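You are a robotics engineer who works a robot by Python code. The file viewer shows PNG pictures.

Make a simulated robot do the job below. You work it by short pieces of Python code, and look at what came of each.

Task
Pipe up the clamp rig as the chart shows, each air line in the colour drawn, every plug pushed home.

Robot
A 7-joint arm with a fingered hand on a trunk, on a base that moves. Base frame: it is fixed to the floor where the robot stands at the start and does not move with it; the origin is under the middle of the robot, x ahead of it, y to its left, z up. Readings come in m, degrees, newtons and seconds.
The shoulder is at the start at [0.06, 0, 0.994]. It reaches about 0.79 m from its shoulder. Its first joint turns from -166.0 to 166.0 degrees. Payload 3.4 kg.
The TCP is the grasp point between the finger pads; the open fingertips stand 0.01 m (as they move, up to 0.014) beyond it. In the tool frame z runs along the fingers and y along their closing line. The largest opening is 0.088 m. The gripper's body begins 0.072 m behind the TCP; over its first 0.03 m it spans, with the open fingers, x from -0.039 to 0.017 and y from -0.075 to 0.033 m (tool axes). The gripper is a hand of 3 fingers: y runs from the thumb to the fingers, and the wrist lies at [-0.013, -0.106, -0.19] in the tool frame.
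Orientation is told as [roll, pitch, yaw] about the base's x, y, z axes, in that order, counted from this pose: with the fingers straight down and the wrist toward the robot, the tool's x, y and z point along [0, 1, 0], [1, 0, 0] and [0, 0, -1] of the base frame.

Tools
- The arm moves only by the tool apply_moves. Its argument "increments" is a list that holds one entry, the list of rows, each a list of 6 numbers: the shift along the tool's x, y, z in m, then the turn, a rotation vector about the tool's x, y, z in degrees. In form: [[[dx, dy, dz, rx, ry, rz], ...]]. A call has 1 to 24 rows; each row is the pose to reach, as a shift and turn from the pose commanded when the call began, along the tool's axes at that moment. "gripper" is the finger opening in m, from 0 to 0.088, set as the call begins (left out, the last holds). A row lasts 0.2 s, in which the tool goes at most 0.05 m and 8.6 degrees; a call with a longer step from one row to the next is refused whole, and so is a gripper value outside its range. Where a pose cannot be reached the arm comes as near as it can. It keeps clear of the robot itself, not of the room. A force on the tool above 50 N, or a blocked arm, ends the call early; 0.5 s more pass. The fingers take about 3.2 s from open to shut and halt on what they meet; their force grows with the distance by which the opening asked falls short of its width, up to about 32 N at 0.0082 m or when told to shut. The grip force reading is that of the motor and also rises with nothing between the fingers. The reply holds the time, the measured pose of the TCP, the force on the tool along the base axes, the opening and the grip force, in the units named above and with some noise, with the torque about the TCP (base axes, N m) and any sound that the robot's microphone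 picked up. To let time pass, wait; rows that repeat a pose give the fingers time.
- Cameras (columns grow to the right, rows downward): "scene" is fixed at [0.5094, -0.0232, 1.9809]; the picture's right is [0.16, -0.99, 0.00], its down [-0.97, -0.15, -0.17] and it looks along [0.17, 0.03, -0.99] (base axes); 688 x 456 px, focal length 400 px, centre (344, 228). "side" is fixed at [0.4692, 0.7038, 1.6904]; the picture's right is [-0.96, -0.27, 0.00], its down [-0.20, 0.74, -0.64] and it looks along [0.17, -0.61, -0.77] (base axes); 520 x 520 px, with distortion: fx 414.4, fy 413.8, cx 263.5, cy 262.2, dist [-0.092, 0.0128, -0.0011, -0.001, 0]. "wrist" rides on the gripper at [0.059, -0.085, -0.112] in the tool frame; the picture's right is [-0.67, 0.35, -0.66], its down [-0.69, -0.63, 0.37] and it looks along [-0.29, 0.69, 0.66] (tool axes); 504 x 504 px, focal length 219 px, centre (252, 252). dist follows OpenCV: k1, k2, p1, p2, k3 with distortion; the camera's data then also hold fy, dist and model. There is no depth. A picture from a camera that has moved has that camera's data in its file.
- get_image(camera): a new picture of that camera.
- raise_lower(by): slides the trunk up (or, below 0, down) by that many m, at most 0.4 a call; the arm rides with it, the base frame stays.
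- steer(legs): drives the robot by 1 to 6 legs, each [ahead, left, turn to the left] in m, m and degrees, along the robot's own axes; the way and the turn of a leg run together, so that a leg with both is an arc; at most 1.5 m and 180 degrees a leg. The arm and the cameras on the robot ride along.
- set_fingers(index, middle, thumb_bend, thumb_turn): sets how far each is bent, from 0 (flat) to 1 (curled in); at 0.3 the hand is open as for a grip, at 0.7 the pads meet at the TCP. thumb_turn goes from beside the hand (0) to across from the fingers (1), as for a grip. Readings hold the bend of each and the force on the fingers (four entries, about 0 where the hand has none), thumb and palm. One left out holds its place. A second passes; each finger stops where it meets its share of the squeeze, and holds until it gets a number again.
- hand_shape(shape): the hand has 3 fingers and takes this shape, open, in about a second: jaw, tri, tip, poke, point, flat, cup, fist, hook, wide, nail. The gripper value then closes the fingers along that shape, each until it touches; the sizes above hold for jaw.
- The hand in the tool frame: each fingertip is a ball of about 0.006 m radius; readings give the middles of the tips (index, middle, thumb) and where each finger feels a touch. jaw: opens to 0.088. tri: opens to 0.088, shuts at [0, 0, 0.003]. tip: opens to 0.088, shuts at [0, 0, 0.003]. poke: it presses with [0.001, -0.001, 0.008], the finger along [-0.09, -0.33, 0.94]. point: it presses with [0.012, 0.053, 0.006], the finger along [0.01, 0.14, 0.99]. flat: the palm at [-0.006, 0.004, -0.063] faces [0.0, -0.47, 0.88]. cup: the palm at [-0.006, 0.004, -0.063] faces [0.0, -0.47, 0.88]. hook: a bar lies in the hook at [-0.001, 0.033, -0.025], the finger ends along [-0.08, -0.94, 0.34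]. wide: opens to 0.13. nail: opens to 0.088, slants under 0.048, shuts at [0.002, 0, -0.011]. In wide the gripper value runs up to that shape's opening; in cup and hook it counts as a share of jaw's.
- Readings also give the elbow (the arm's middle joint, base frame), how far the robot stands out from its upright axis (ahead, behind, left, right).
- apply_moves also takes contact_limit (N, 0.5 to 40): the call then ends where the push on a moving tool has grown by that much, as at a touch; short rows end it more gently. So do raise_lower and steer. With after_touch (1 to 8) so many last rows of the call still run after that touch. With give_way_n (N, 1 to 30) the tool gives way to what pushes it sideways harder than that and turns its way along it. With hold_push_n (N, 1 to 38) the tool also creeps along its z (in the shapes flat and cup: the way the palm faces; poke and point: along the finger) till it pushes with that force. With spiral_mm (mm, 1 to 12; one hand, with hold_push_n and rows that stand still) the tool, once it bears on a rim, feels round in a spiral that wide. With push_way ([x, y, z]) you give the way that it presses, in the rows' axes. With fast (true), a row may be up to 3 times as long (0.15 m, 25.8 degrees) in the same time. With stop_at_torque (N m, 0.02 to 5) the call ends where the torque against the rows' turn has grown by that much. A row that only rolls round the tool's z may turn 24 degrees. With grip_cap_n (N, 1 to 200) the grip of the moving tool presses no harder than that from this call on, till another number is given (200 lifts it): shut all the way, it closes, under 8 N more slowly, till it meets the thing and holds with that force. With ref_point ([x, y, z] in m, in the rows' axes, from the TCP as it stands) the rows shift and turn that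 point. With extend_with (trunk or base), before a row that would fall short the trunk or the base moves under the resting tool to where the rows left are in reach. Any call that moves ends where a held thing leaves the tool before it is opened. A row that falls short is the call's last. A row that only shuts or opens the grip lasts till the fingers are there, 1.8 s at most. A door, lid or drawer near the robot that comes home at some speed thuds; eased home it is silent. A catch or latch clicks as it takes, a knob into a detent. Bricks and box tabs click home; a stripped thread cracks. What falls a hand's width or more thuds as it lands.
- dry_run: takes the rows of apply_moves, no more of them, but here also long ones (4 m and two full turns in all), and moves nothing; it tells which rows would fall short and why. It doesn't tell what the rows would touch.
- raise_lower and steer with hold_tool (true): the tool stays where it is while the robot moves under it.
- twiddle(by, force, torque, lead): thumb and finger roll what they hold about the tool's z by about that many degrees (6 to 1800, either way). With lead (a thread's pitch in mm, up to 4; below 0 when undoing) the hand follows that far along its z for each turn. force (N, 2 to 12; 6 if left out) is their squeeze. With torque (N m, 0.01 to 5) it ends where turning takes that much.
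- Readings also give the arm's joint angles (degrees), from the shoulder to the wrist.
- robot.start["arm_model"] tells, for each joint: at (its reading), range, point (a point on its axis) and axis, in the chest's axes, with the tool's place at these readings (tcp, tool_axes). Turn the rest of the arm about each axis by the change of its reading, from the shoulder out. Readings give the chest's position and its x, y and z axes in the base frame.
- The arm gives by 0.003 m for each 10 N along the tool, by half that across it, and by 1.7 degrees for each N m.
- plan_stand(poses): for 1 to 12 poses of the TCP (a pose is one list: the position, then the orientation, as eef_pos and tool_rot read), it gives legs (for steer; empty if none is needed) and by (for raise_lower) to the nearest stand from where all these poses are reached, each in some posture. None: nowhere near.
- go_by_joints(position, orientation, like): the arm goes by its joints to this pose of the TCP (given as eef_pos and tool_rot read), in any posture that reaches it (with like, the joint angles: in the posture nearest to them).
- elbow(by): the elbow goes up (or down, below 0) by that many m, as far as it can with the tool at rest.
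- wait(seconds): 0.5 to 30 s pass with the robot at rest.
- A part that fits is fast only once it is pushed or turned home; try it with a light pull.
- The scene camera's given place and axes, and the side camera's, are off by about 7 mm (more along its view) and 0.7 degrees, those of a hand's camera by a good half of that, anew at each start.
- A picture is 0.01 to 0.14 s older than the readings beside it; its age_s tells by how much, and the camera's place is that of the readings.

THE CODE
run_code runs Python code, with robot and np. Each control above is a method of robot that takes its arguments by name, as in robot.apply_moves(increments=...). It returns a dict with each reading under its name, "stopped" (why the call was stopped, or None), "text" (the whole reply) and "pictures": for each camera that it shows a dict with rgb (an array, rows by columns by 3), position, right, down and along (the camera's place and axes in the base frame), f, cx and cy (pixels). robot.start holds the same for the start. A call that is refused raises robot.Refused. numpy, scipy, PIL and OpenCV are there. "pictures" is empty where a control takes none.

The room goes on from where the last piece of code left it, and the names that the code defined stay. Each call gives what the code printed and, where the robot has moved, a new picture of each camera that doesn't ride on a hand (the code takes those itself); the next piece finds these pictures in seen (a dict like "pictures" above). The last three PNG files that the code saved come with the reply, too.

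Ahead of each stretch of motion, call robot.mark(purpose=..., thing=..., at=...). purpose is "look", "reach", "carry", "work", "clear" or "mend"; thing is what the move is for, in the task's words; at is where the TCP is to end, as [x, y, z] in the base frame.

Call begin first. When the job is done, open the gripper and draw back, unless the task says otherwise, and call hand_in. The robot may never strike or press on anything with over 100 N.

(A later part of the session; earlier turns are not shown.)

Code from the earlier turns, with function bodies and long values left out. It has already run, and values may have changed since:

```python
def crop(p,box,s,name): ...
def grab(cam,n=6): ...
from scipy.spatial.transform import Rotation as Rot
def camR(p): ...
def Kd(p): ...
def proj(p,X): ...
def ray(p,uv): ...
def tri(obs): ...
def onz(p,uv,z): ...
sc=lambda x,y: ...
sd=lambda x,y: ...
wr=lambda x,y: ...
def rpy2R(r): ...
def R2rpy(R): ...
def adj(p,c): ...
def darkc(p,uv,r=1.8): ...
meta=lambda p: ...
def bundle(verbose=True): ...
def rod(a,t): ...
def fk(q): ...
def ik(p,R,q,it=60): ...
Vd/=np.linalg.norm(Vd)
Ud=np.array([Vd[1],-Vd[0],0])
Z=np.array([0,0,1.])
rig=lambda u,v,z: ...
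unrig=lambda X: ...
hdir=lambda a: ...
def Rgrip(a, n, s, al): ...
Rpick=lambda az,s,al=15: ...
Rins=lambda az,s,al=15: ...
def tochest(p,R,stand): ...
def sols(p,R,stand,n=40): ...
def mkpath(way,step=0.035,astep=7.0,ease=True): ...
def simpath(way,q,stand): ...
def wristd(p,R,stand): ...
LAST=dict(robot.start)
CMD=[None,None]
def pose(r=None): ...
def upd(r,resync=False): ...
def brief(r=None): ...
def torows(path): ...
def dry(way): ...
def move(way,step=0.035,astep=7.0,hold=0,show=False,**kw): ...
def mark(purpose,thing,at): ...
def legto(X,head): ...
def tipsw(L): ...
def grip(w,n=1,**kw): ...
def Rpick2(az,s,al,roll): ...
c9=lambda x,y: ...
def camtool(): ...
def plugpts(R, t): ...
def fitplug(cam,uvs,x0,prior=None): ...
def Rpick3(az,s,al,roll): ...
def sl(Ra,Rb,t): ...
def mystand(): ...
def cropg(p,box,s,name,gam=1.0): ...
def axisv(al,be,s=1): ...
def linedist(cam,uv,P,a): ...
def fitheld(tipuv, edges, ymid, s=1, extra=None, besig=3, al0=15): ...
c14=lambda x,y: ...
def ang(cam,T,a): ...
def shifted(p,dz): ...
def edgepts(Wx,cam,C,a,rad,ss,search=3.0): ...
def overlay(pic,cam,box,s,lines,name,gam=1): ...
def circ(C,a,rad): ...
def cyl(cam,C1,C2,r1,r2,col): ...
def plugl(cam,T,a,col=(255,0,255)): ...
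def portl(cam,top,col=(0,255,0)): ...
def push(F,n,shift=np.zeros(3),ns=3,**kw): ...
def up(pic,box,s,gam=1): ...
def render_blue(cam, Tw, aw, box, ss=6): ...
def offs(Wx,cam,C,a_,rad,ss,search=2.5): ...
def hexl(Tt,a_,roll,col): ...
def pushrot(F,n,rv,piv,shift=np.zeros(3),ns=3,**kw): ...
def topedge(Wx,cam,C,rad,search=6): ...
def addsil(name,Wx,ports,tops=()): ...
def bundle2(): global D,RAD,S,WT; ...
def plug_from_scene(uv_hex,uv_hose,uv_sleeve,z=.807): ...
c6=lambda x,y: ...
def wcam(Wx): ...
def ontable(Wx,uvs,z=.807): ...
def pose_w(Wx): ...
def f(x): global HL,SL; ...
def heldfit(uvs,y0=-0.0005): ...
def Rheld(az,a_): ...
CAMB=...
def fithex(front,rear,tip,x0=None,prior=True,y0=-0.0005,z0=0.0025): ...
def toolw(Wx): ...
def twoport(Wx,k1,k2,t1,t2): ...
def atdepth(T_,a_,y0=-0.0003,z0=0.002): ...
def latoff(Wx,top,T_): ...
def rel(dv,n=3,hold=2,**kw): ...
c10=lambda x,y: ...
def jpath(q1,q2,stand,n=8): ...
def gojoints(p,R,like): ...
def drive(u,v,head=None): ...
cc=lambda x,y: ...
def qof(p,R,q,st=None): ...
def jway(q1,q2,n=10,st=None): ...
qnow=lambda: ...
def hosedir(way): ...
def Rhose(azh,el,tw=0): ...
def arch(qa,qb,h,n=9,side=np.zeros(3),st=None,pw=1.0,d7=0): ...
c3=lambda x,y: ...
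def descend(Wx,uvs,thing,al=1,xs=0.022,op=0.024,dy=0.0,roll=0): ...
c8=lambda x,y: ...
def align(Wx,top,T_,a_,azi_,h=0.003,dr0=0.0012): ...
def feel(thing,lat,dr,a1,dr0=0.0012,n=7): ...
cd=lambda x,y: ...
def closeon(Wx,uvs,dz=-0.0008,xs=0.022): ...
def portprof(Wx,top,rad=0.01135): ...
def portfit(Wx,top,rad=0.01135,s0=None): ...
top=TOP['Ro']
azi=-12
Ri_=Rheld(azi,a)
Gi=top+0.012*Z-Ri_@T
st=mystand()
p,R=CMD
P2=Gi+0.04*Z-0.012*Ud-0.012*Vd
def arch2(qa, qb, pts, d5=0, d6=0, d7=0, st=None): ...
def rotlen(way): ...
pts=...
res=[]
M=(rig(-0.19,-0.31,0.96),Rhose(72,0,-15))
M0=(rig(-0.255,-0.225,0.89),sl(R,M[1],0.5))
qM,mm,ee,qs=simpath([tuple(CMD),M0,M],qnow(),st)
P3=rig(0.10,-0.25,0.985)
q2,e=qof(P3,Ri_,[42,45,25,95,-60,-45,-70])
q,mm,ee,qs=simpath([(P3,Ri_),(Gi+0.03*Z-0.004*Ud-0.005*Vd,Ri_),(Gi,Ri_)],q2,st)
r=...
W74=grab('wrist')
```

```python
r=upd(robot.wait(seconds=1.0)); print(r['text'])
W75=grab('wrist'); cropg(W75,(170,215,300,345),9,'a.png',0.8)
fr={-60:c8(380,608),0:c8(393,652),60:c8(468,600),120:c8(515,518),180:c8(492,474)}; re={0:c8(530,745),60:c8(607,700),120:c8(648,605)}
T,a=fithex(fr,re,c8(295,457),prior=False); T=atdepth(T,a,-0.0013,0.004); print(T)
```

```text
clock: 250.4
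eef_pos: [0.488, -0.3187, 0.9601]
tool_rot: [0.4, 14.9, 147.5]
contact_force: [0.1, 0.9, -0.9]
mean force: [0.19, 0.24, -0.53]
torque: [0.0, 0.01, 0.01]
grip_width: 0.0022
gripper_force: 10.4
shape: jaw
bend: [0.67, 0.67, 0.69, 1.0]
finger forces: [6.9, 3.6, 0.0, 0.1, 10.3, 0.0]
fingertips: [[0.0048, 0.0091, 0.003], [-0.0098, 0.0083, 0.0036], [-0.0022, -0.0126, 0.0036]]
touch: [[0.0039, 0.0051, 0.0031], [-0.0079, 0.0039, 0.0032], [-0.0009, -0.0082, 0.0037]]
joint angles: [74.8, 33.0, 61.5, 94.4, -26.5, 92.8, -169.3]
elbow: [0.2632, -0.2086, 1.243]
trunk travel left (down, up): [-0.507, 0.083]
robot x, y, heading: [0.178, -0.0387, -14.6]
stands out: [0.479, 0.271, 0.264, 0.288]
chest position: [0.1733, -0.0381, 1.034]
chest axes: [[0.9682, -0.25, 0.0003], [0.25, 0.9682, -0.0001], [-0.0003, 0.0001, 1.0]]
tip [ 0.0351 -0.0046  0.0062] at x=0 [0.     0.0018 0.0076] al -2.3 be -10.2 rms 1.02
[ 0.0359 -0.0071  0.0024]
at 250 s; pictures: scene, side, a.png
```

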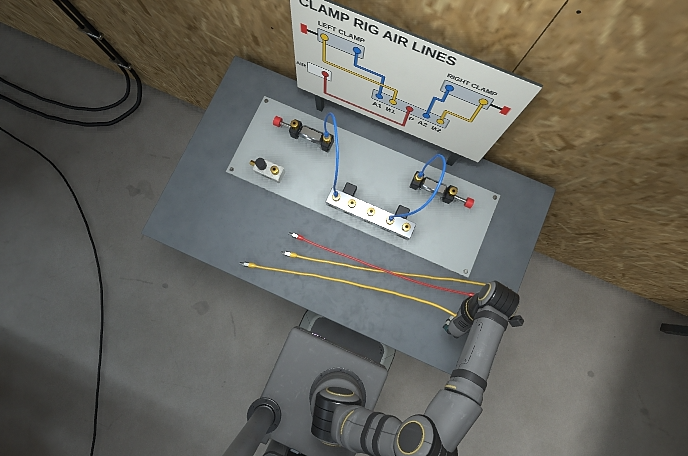

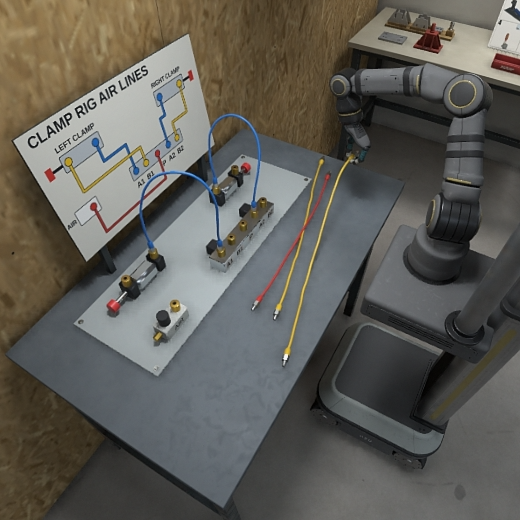

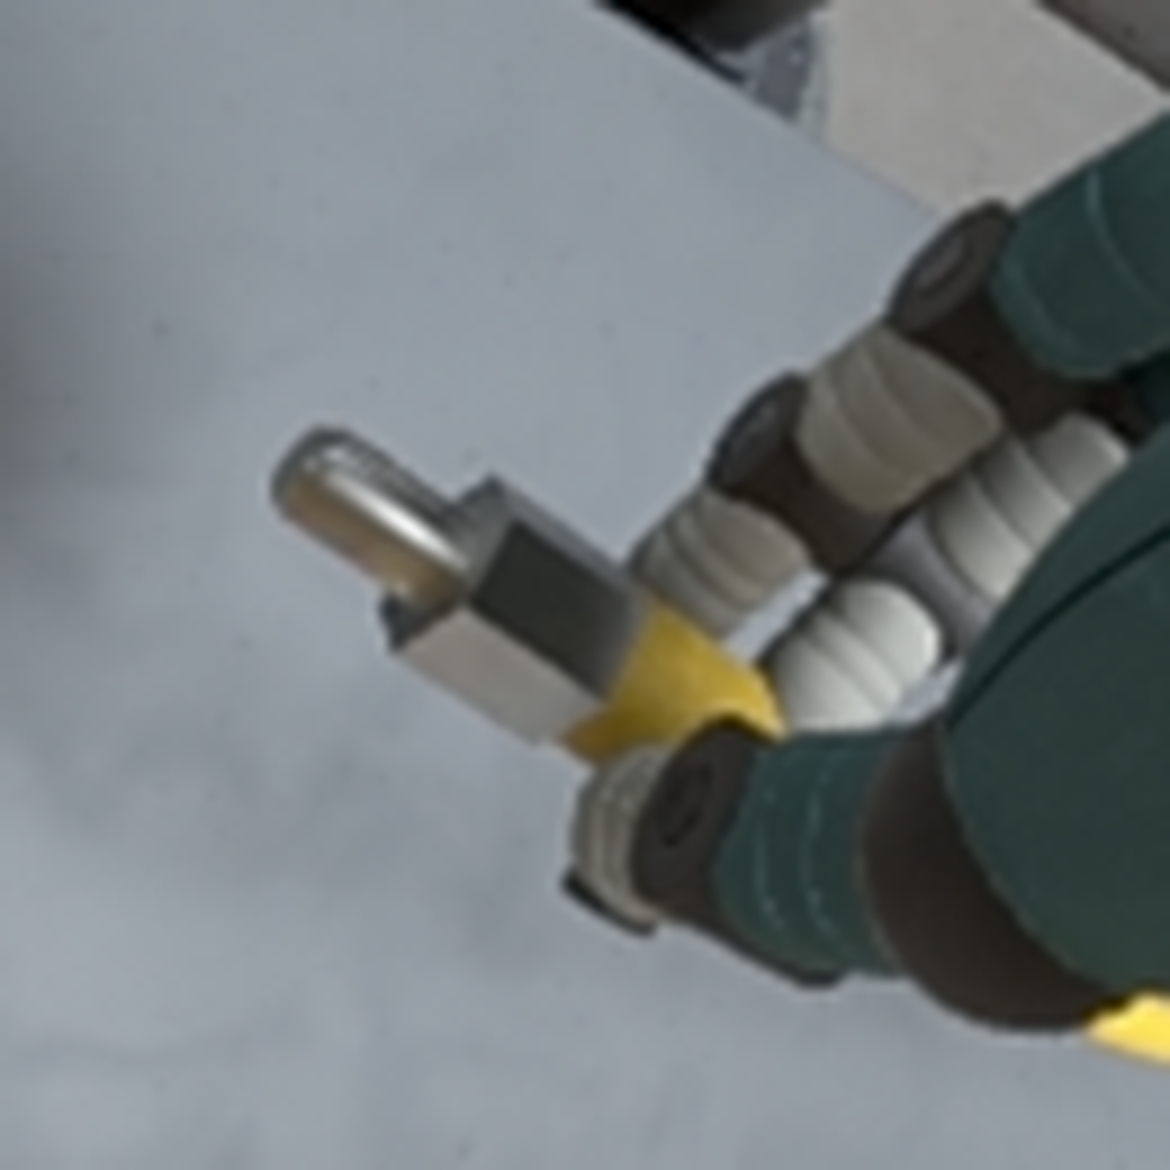

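```python
Rn=Rheld(azi,a); print('camera at port entry',unrig(top-Rn@T+CAMB@Rn.T).min(0))
Rg=Rpick2(-100,1,1,0); G=rig(-0.205,-0.33,0.8125)
way=[(G+0.07*Z+0.005*Ud+0.005*Vd,sl(CMD[1],Rg,0.6)),(G+0.02*Z,Rg),(G,Rg)]
q,mm,ee,qs=simpath([tuple(CMD)]+way,qnow(),st); print(qs.round(),mm,ee); r=dry(way); print(r['text'])
if r['text'].startswith('every row'):
    CMD[0]=pose_w(W75)
    mark('mend','yellow air line, plug for the right clamp',G)
    move(way,step=0.022,astep=4)
    grip(0.019,1,grip_cap_n=10)
    push(3,5)
    W76=grab('wrist'); cropg(W76,(170,230,300,360),9,'a.png',0.8); print(LAST['fingertips'])
```

```text
camera at port entry [-0.0133 -0.2644  0.8082]
[[  72.   39.   58.   94.  -31.   93. -170.]
 [  68.   45.   54.   93.  -35.   93. -170.]
 [  64.   51.   50.   90.  -39.   94. -171.]
 [  61.   57.   47.   88.  -42.   93. -171.]] 0.7651631543954807 4.7152673135478955e-05
every row is in reach
fingertips at the last pose, as now bent (base frame): [[0.457, -0.334, 0.809], [0.465, -0.321, 0.808], [0.48, -0.336, 0.809]]
t 252.6 stop None rig [-0.2057 -0.3299  0.8144] rot [1.1, -0.1, 155.3] F [0.7, -0.5, 0.0] w 0.0026 gf 10.0 ff [7.0, 3.6, 0.0, 0.0, 10.6, 0.0] q [61.5, 57.4, 47.4, 88.0, -42.6, 93.3, -170.6]
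   off cmd [-0.0006  0.0003  0.0019] [-0.0491  0.1326 -0.0247]
t 253.7 stop None rig [-0.2057 -0.3298  0.8145] rot [1.1, 0.0, 155.3] F [0.5, -1.0, -0.5] w 0.0188 gf 0.2 ff [0.0, 0.1, 0.0, 0.1, 0.0, 0.0] q [61.5, 57.3, 47.4, 88.1, -42.6, 93.3, -170.6]
  tips [[0.005, 0.0167, 0.0032], [-0.0083, 0.0158, 0.0032], [0.0002, -0.0176, 0.003]] touch None
t 255.3 stop None rig [-0.2055 -0.33    0.8107] rot [1.1, 0.2, 155.4] F [-0.1, -0.1, 3.2] w 0.0189 gf 0.0 ff [0.1, 0.4, 0.1, 0.1, 2.7, 0.0] q [61.4, 57.7, 47.1, 88.0, -42.8, 92.8, -170.5]
  meanF [-0.2, -0.19, 0.88] touch [None, [-0.0111, 0.0136, 0.0101], [0.0033, -0.0203, 0.0107]] | []
[[0.0052, 0.016, 0.0027], [-0.009, 0.0158, 0.0025], [0.0002, -0.0176, 0.003]]
at 255 s; pictures: scene, side, a.png
```

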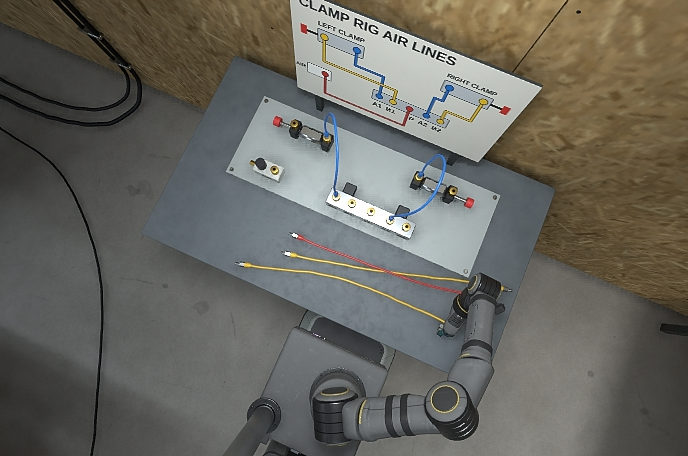

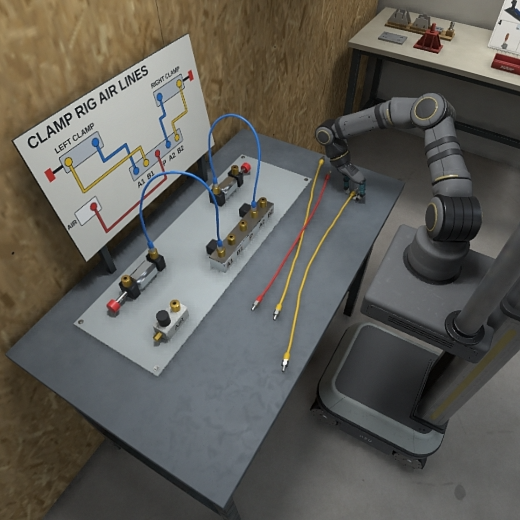

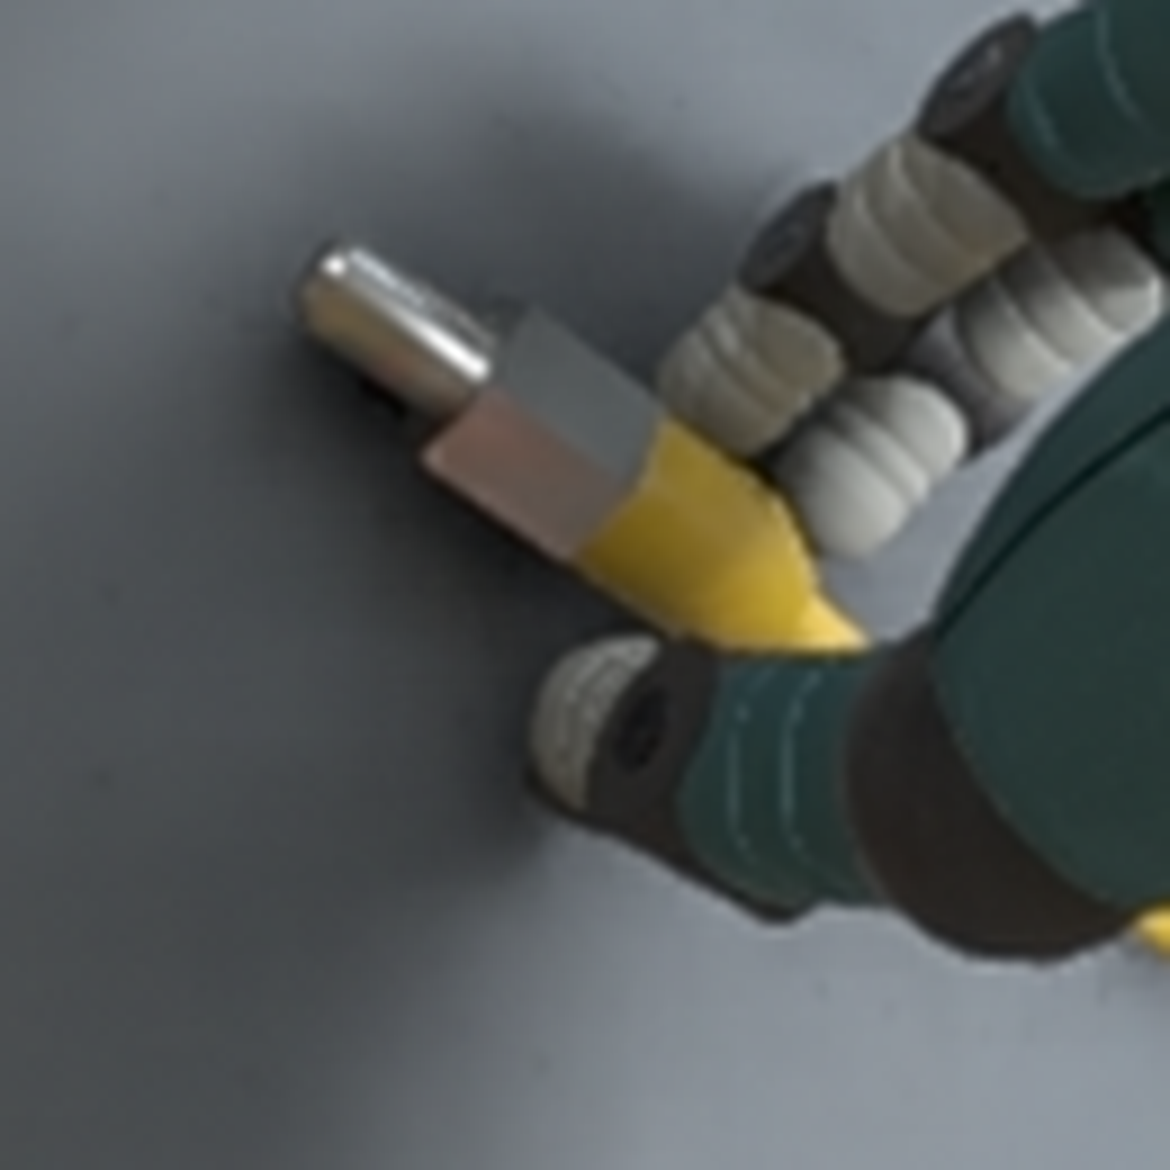

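```python
ok=closeon(W76,[c9(418,458),c9(492,390),c9(533,305),c9(563,562),c9(635,490),c9(672,408),c9(318,268)],dz=0.0005)
if ok: W77=grab('wrist'); cropg(W77,(170,230,300,360),9,'a.png',0.8); print(LAST['bend'])
```

```text
shoulder [ 0.4548 -0.3545  0.807 ] axis [-0.2984 -0.9544 -0.0023] eul [ 177.5748    0.1325 -107.3624] rms 0.4855608049191809
rig [-0.2107 -0.3529  0.807 ] az -92.68715407701033
shoulder in tool [0.0231 0.001  0.0044] [ 0.9919 -0.1254  0.0197]
t 256.8 stop None rig [-0.2055 -0.3301  0.811 ] rot [1.1, 0.2, 155.4] F [0.7, 0.1, 3.5] w 0.0066 gf 10.0 ff [7.8, 2.5, 0.0, 0.0, 13.6, 0.0] q [61.4, 57.7, 47.2, 88.0, -42.8, 92.8, -170.4]
  meanF [0.96, -0.74, 3.52] []
[[0.0057, 0.0103, 0.0036], [-0.0099, 0.0085, 0.0028], [0.0003, -0.0134, 0.0029]] [[0.0055, 0.0062, 0.0021], [-0.0082, 0.0052, 0.0027], [0.001, -0.0111, 0.0049]]
[0.66, 0.67, 0.67, 1.0]
at 257 s; pictures: scene, side, a.png
```

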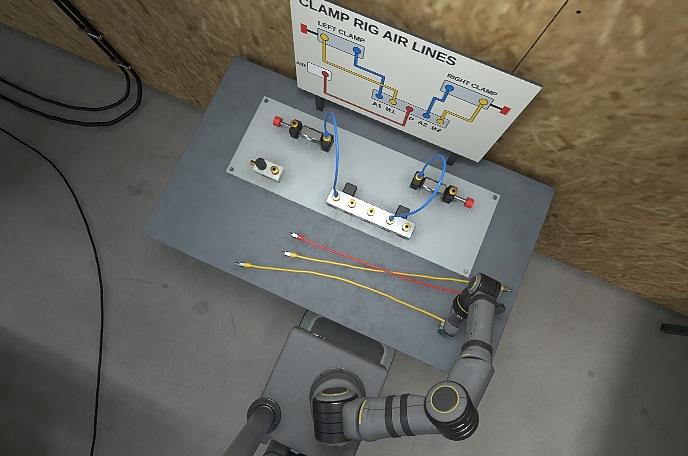

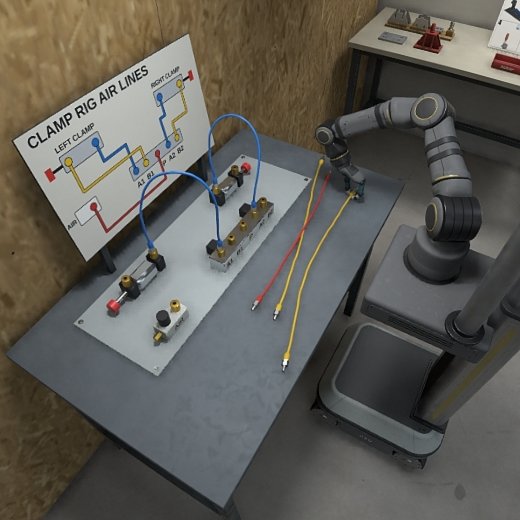

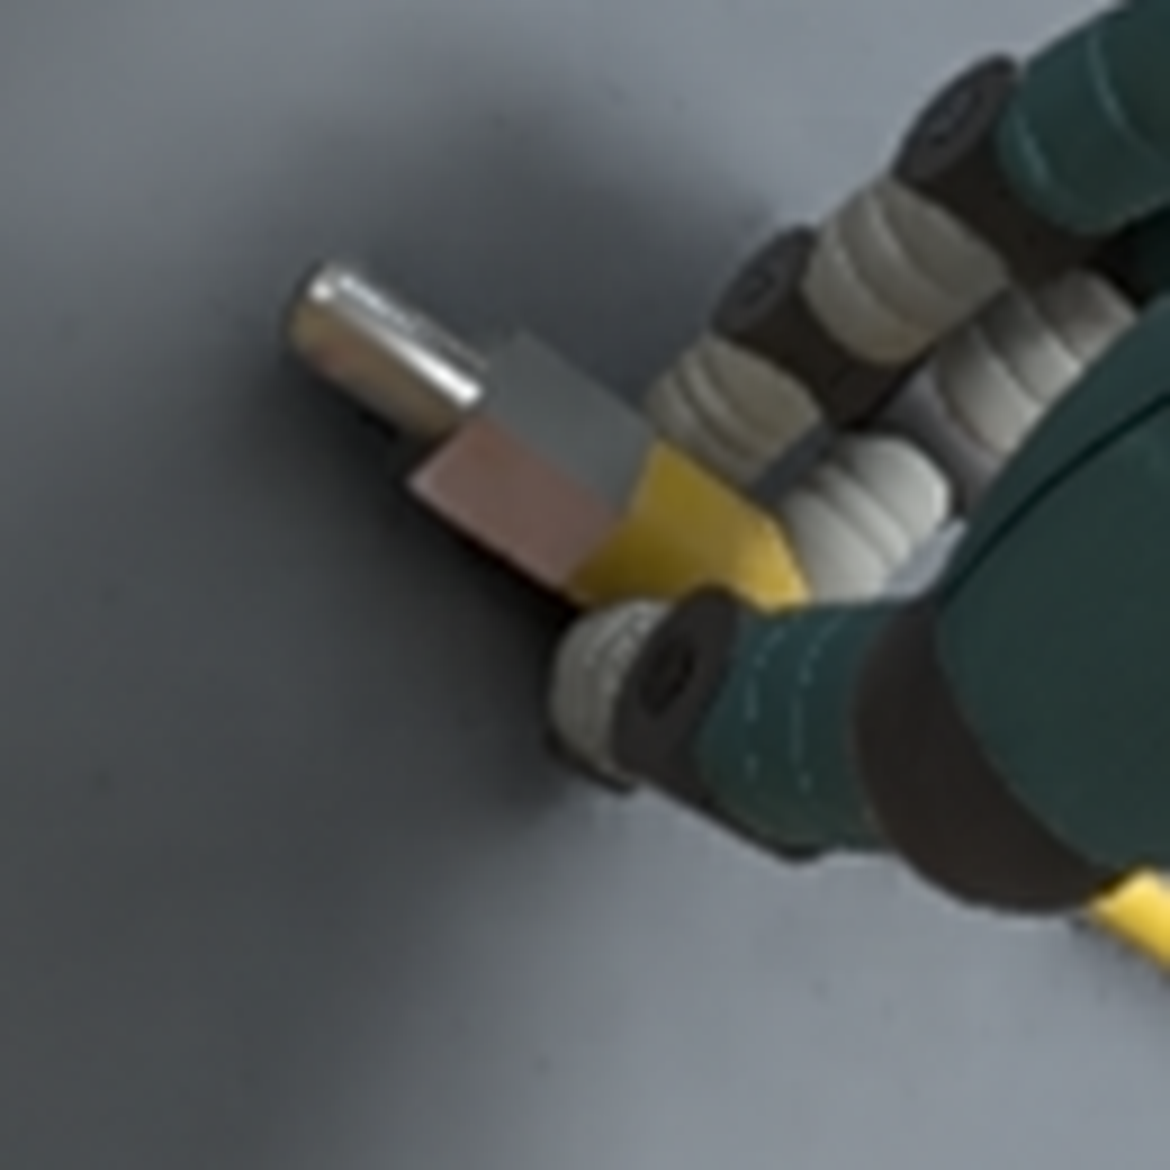

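```python
p,R=CMD
Rg=rod(hdir(-100),np.radians(2.2))@R
if Rg[2,1]>R[2,1]: Rg=rod(hdir(-100),np.radians(-2.2))@R
move([(p+0.0005*Z-0.001*R[:,1]+0.0005*R[:,0],Rg)],gripper=0.021,hold=2)
push(2.5,4)
W78=grab('wrist'); cropg(W78,(170,230,300,360),9,'a.png',0.8); print(LAST['fingertips'],LAST['bend'])
```

```text
t 257.9 stop None rig [-0.2052 -0.3302  0.811 ] rot [1.0, 2.1, 155.4] F [0.7, 0.4, 0.8] w 0.0218 gf 0.0 ff [0.8, 0.0, 0.0, 0.0, 0.0, 0.0] q [62.8, 56.5, 47.8, 90.0, -42.8, 90.5, -170.4]
   off cmd [-0.0004  0.0007 -0.0005] [0.0417 0.0909 0.0752]
t 259.2 stop None rig [-0.2054 -0.3301  0.8111] rot [1.0, 1.9, 155.3] F [-1.7, -0.5, 3.1] w 0.0208 gf 0.0 ff [3.4, 0.0, 0.0, 0.0, 0.1, 0.0] q [62.6, 56.5, 47.8, 89.9, -42.8, 90.7, -170.3]
  meanF [-0.69, 0.28, 3.15] touch [[0.008, 0.0177, 0.0098], None, None] | []
[[0.0051, 0.0167, 0.0045], [-0.0095, 0.0172, 0.0035], [0.0002, -0.0169, 0.0034]] [0.59, 0.61, 0.61, 1.0]
at 259 s; pictures: scene, side, a.png
```

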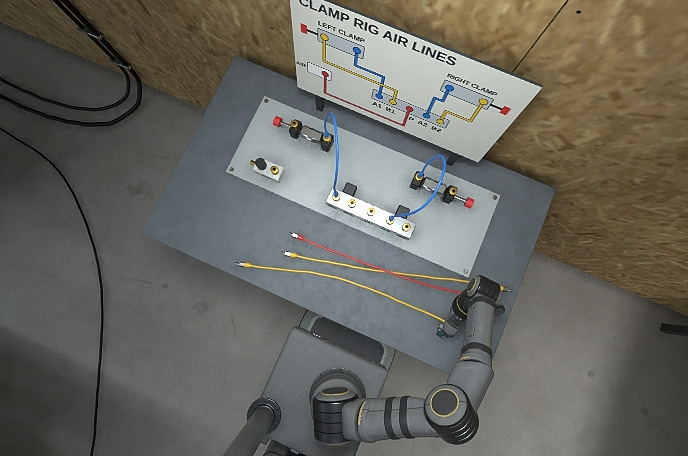

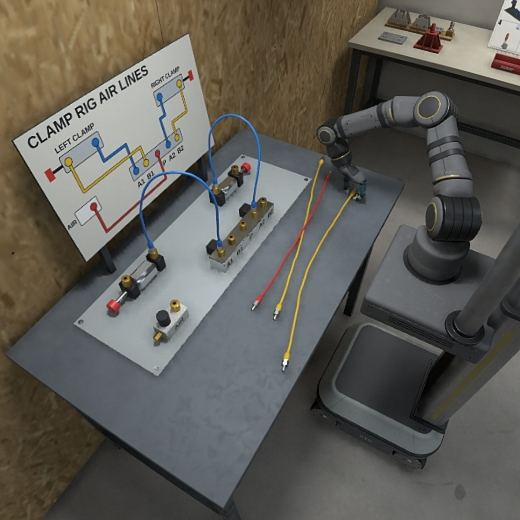

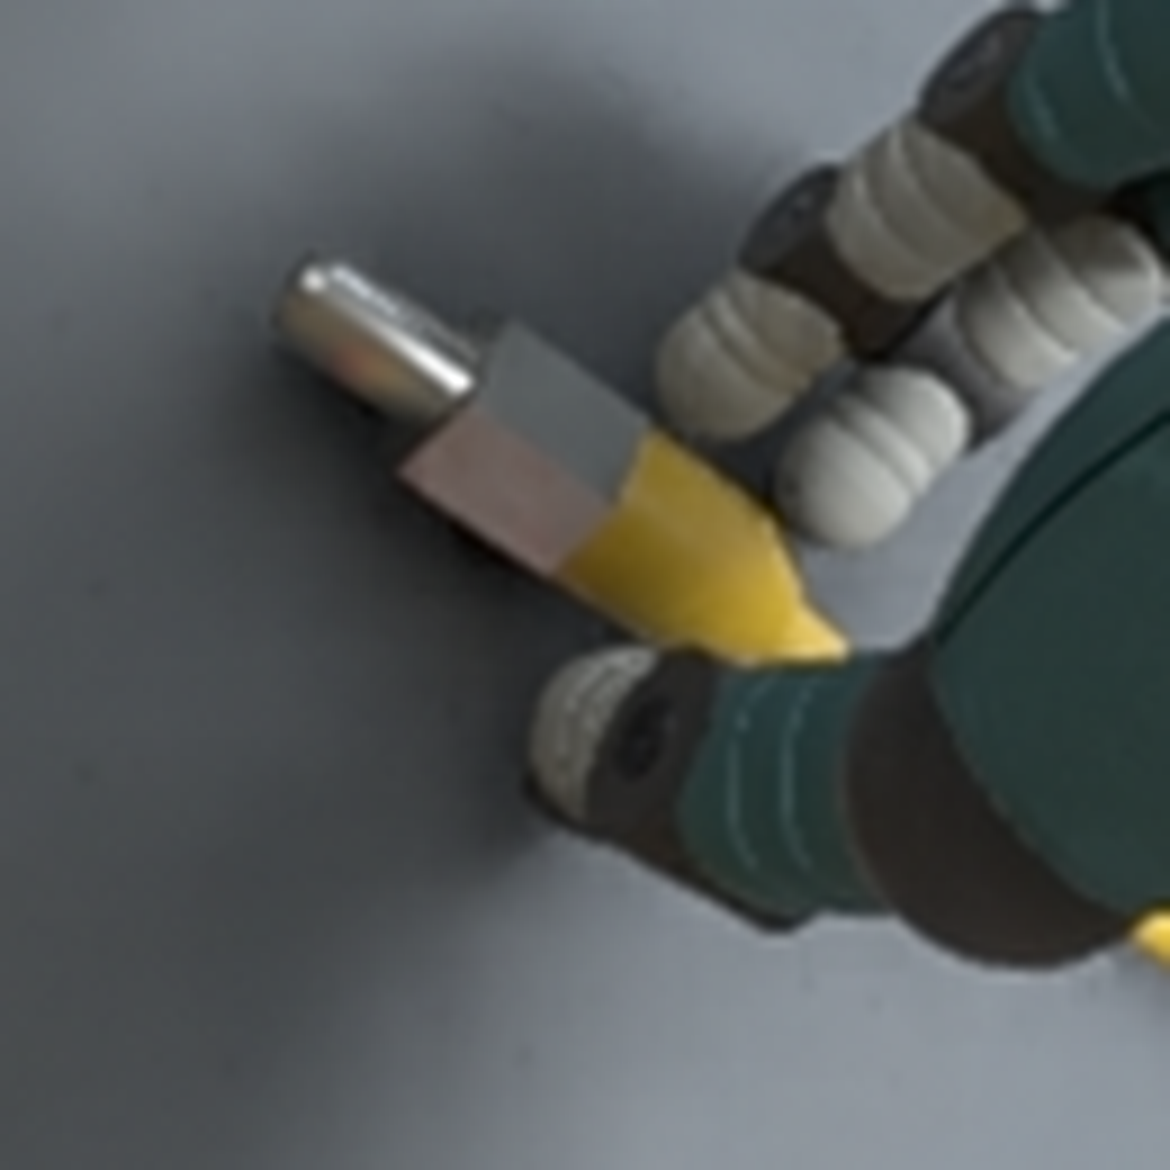

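```python
s5,a5=ontable(W78,[c9(398,468),c9(473,402),c9(515,318),c9(543,577),c9(613,505),c9(652,423),c9(297,280)]); p,R=toolw(W78); x=R.T@(s5-p); print(x)
push(5,5,(x[0]-0.022)*hdir(-100),1,gripper=0.015)
W79=grab('wrist'); cropg(W79,(170,230,300,360),9,'a.png',0.8); print(LAST['fingertips'],LAST['bend'],toolw(W79)[0])
```

```text
shoulder [ 0.4561 -0.3546  0.8069] axis [-0.3112 -0.9503 -0.0004] eul [-179.5988    0.0244 -108.1327] rms 0.5338712702730006
rig [-0.2095 -0.3526  0.8069] az -93.45747098938038
[ 0.0238 -0.001   0.0047]
t 260.9 stop None rig [-0.2048 -0.3319  0.8087] rot [1.0, 2.0, 155.3] F [-1.8, 0.4, 5.4] w 0.0147 gf 1.9 ff [5.8, 0.8, 0.0, 0.0, 1.9, 0.0] q [62.6, 56.7, 47.6, 89.7, -43.0, 90.6, -170.6]
  meanF [-0.08, 0.61, 3.42] touch [[0.0058, 0.0098, 0.0072], [-0.0102, 0.0106, 0.0096], [0.0011, -0.0062, 0.0026]] | []
[[0.0056, 0.012, 0.0032], [-0.0092, 0.0137, 0.0034], [-0.0001, -0.0119, 0.0017]] [0.66, 0.64, 0.64, 1.0] [ 0.4641 -0.3351  0.8094]
at 261 s; pictures: scene, side, a.png
```

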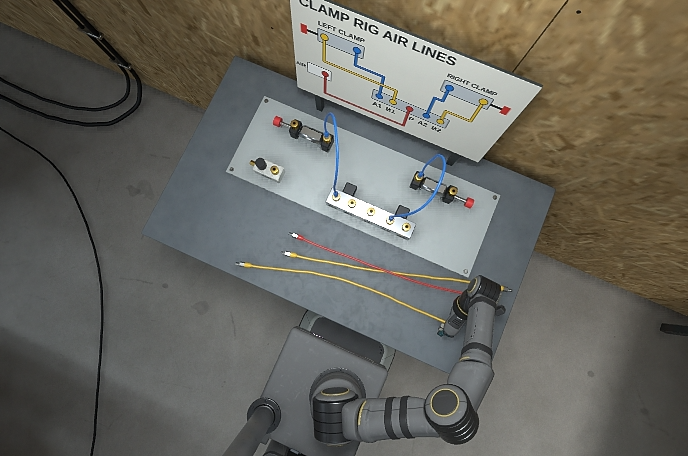

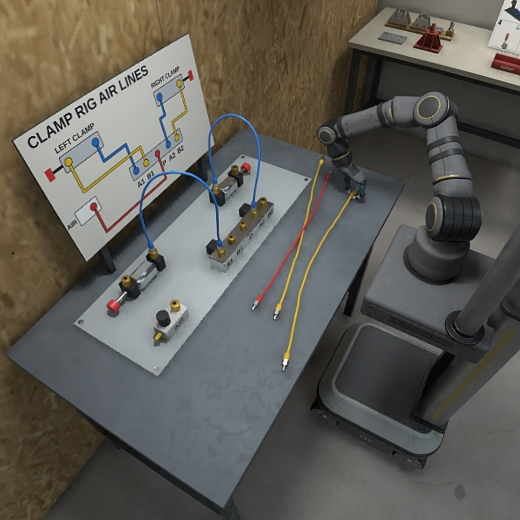

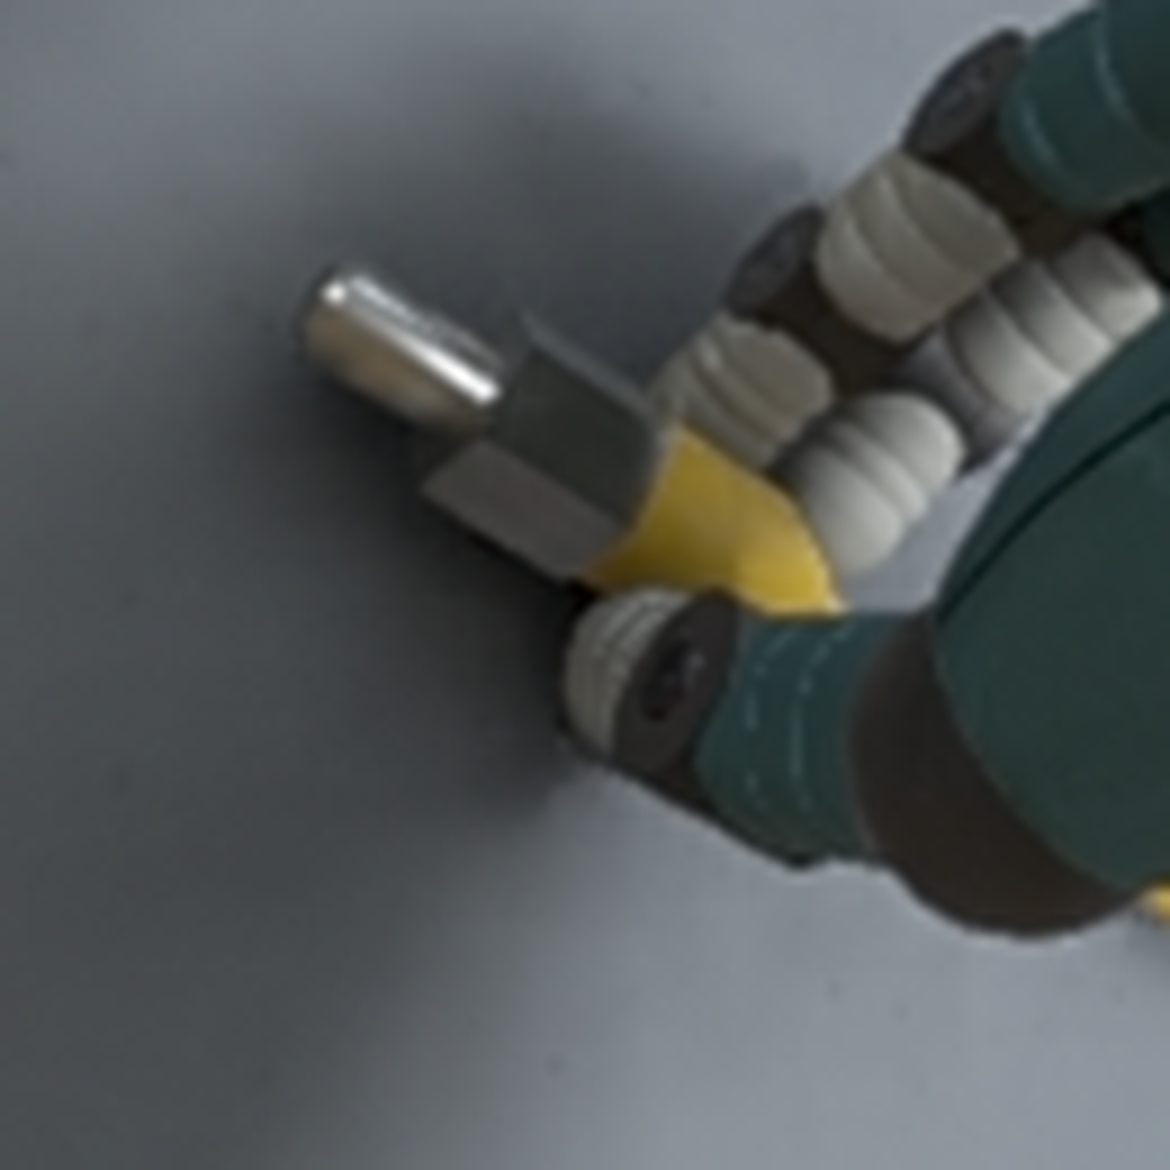

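```python
rel(0.0008*Z,n=1,hold=2,gripper=0.0,grip_cap_n=10); print(LAST['fingertips'],LAST.get('touch'))
if LAST['grip_width']>0.0078:
    mark('carry','yellow air line, plug for the right clamp',Gi)
    p,R=CMD; move([(p+0.02*Z,R)],step=0.006)
W80=grab('wrist'); cropg(W80,(170,230,300,360),9,'a.png',0.8); print(LAST['fingertips'],LAST.get('touch'))
```

```text
t 261.9 stop None rig [-0.2052 -0.3321  0.8089] rot [1.0, 2.0, 155.4] F [0.5, 0.9, 4.7] w 0.0131 gf 10.0 ff [10.4, 0.9, 0.1, 0.0, 7.1, 0.0] q [62.7, 56.6, 47.6, 89.8, -42.9, 90.5, -170.6]
  meanF [0.28, -0.05, 4.27] []
[[0.0056, 0.012, 0.0032], [-0.0094, 0.0119, 0.0022], [-0.0002, -0.0096, 0.0024]] [[0.0054, 0.0091, 0.0046], [-0.0083, 0.0068, 0.0012], [0.001, -0.0061, 0.0031]]
t 263.3 stop None rig [-0.2045 -0.3324  0.8268] rot [1.0, 2.2, 155.4] F [0.9, 0.1, -0.7] w 0.0121 gf 10.3 ff [6.3, 1.6, 0.0, 0.0, 7.8, 0.0] q [63.5, 54.2, 48.7, 90.1, -41.5, 92.2, -171.3]
   off cmd [ 0.0006 -0.0004 -0.0021] [0.     0.     0.0752]
[[0.0036, 0.011, 0.0032], [-0.0094, 0.011, 0.0021], [-0.0004, -0.0098, 0.0019]] [[0.0032, 0.0083, 0.002], [-0.0075, 0.0066, 0.003], [0.0009, -0.006, 0.003]]
at 263 s; pictures: scene, side, a.png
```

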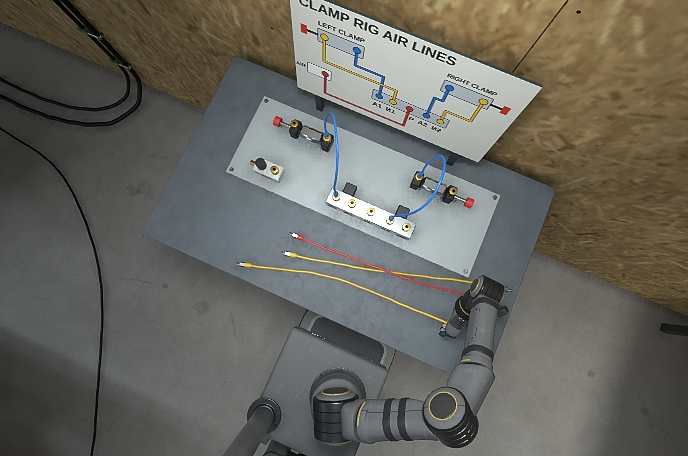

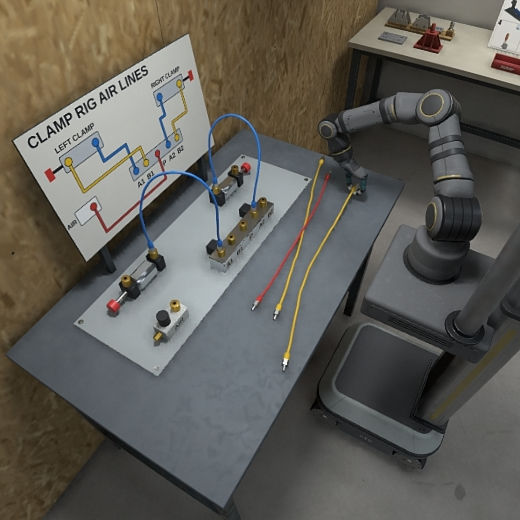

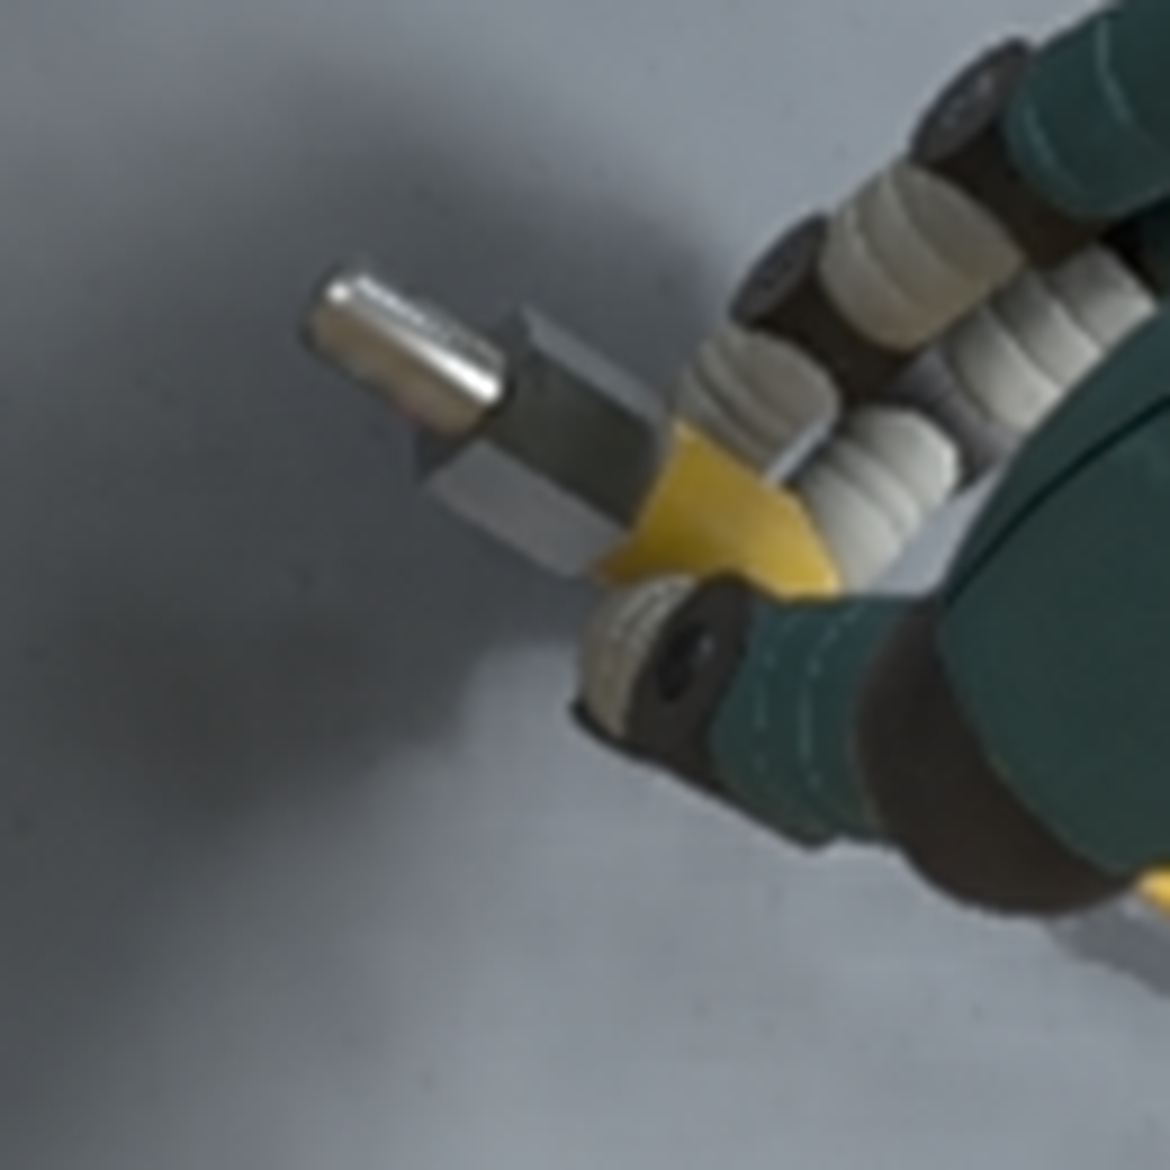

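```python
fr={-60:c9(415,440),0:c9(422,487),60:c9(487,436),120:c9(533,345),180:c9(522,305)}; re={0:c9(566,583),60:c9(634,533),120:c9(676,445)}
T,a=fithex(fr,re,c9(322,292),prior=False); T=atdepth(T,a,0.001,0.0025); print(T)
Rn=Rheld(azi,a); print('camera seated',unrig(top-0.016*Z-Rn@T+CAMB@Rn.T).min(0))
Ri_=Rheld(azi,axisv(4,-6)); Gi=top+0.012*Z-Ri_@T
CMD[0]=pose_w(W80); p,R=CMD
M=(rig(-0.185,-0.325,0.95),Rhose(66,0,-18))
qM,mm,ee,qs=simpath([tuple(CMD),M],qnow(),st); print(qs.round(),mm)
q2,e=qof(P3,Ri_,[42,45,25,95,-60,-45,-70]); print(q2.round(), min(p_[2] for p_,R_ in jway(qM,q2,15)))
mark('carry','yellow air line, plug for the right clamp',Gi)
r=move([M],step=0.03,astep=6,grip_cap_n=15)
if not r['stopped'] and LAST['grip_width']>0.004:
    r=gojoints(P3,Ri_,q2)
    if not r['stopped'] and LAST['grip_width']>0.003:
        move([(Gi+0.03*Z-0.006*Ud-0.008*Vd,Ri_),(Gi,Ri_)],step=0.025,hold=1)
W81=grab('wrist'); cropg(W81,(170,215,300,345),9,'a.png',0.8); print(LAST['fingertips'],LAST.get('touch'))
```

```text
tip [ 0.0353 -0.0019  0.005 ] at x=0 [0.     0.0035 0.0034] al 2.7 be -8.7 rms 0.78
[ 0.0357 -0.0032  0.0033]
camera seated [-0.0191 -0.2684  0.8051]
[[  68.   47.   53.   93.  -37.   91. -169.]
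 [  73.   40.   57.   95.  -32.   89. -167.]
 [  77.   34.   61.   95.  -27.   89. -166.]] 2.937155207197293
[ 48.  47.  27.  94. -71. -53. -53.] 0.9173962209534797
t 265.2 stop None rig [-0.1839 -0.3257  0.9502] rot [0.2, 17.8, 141.5] F [-0.2, 0.5, -1.1] w 0.0085 gf 15.1 ff [10.0, 3.4, 0.0, 0.1, 13.3, 0.1] q [75.8, 33.7, 59.9, 94.2, -26.0, 88.9, -166.1]
   off cmd [ 0.0009 -0.0009  0.0002] [-0.024   0.275   0.1138]
Traceback (most recent call last):
  File "code135", line 12, in <module>
    r=gojoints(P3,Ri_,q2)
  File "code68", line 3, in gojoints
    r=upd(robot.go_by_joints(position=[float(x) for x in p],orientation=[float(x) for x in R2rpy(R)],like=[float(x) for x in like]),True); brief(); return r
          ~~~~~~~~~~~~~~~~~~^^^^^^^^^^^^^^^^^^^^^^^^^^^^^^^^^^^^^^^^^^^^^^^^^^^^^^^^^^^^^^^^^^^^^^^^^^^^^^^^^^^^^^^^^^^^^^^^^^^^^^^
Refused: it found no way there; nothing moved
at 265 s; pictures: scene, side
```

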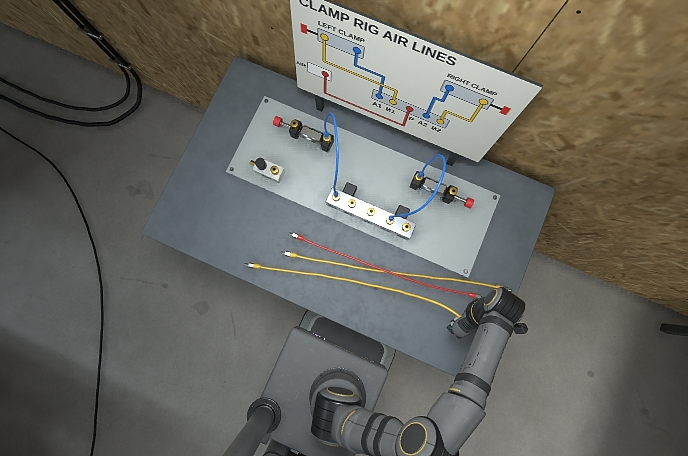

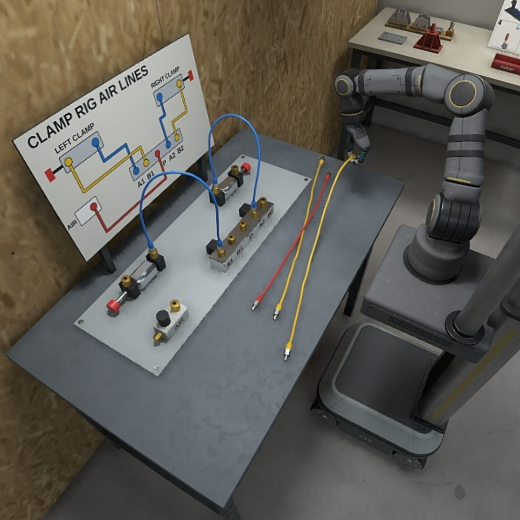

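```python
for seed in ([42,45,25,95,-60,-45,-70],[30,40,5,95,-60,-60,-60]):
  q2,e=qof(P3,Ri_,seed); print(q2.round())
  way=jway(qnow(),q2,9)[1:-1]+[(P3,Ri_),(Gi+0.03*Z-0.006*Ud-0.008*Vd,Ri_),(Gi,Ri_)]
  q,mm,ee,qs=simpath([tuple(CMD)]+way,qnow(),st); print(qs[::2].round(),q.round(),mm,ee); print(dry(way)['text'])
hosedir(way)
```

```text
[ 48.  47.  27.  94. -71. -53. -53.]
[[  76.   34.   59.   94.  -27.   84. -163.]
 [  73.   35.   57.   94.  -30.   75. -156.]
 [  71.   36.   54.   94.  -33.   65. -148.]
 [  69.   37.   52.   94.  -36.   55. -140.]
 [  67.   37.   50.   94.  -38.   45. -133.]
 [  64.   38.   46.   94.  -41.   34. -124.]
 [  62.   39.   44.   93.  -43.   23. -118.]
 [  60.   40.   41.   94.  -43.   12. -111.]
 [  59.   42.   40.   94.  -42.    2. -108.]
 [  64.   47.   48.   93.  -43.   -5. -108.]
 [  69.   55.   57.   93.  -47.   -9. -108.]
 [  75.   69.   70.   93.  -58.   -7. -107.]
 [  79.   91.   88.   93.  -71.    5. -111.]
 [  77.  109.  101.   94.  -67.   16. -125.]
 [  68.  112.   99.   89.  -69.   10. -126.]] [  65.  118.  101.   85.  -66.   11. -135.] 0.0 0.00017304836257158295
every row is in reach
fingertips at the last pose, as now bent (base frame): [[0.845, -0.277, 0.922], [0.845, -0.279, 0.935], [0.834, -0.296, 0.923]]
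[ 32.  43.   7.  94. -62. -62. -48.]
[[  75.   34.   59.   95.  -27.   84. -163.]
 [  73.   35.   56.   94.  -30.   75. -155.]
 [  70.   36.   53.   94.  -33.   65. -146.]
 [  68.   37.   51.   94.  -37.   55. -138.]
 [  66.   38.   48.   94.  -39.   45. -130.]
 [  62.   39.   44.   94.  -43.   33. -119.]
 [  59.   40.   40.   93.  -46.   22. -112.]
 [  55.   40.   35.   94.  -48.   10. -103.]
 [  51.   40.   30.   94.  -46.   -2.  -97.]
 [  54.   44.   35.   93.  -47.  -10.  -96.]
 [  59.   48.   42.   93.  -51.  -17.  -93.]
 [  64.   54.   51.   93.  -63.  -21.  -85.]
 [  68.   59.   56.   93.  -77.  -26.  -72.]
 [  68.   61.   57.   94.  -87.  -32.  -59.]
 [  60.   69.   58.   89.  -81.  -30.  -69.]] [ 56.  74.  56.  85. -80. -32. -73.] 9.321810281265925 0.00018444323892603676
every row is in reach
fingertips at the last pose, as now bent (base frame): [[0.845, -0.277, 0.922], [0.845, -0.279, 0.935], [0.834, -0.296, 0.923]]
[-0.128 -0.358  0.924] hose az 52.0 el -2.0 camz 1.065
[-0.075 -0.385  0.91 ] hose az 40.0 el 4.0 camz 1.041
[-0.024 -0.401  0.909] hose az 33.0 el 15.0 camz 1.012
[ 0.022 -0.402  0.917] hose az 31.0 el 31.0 camz 0.981
[ 0.062 -0.387  0.932] hose az 33.0 el 48.0 camz 0.953
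[ 0.091 -0.354  0.95 ] hose az 38.0 el 64.0 camz 0.931
[ 0.105 -0.307  0.968] hose az 34.0 el 80.0 camz 0.914
[ 0.1   -0.25   0.985] hose az -69.0 el 83.0 camz 0.902
[ 0.136 -0.199  0.953] hose az -69.0 el 83.0 camz 0.87
[ 0.142 -0.191  0.923] hose az -69.0 el 83.0 camz 0.84
at 265 s; pictures: scene, side
```

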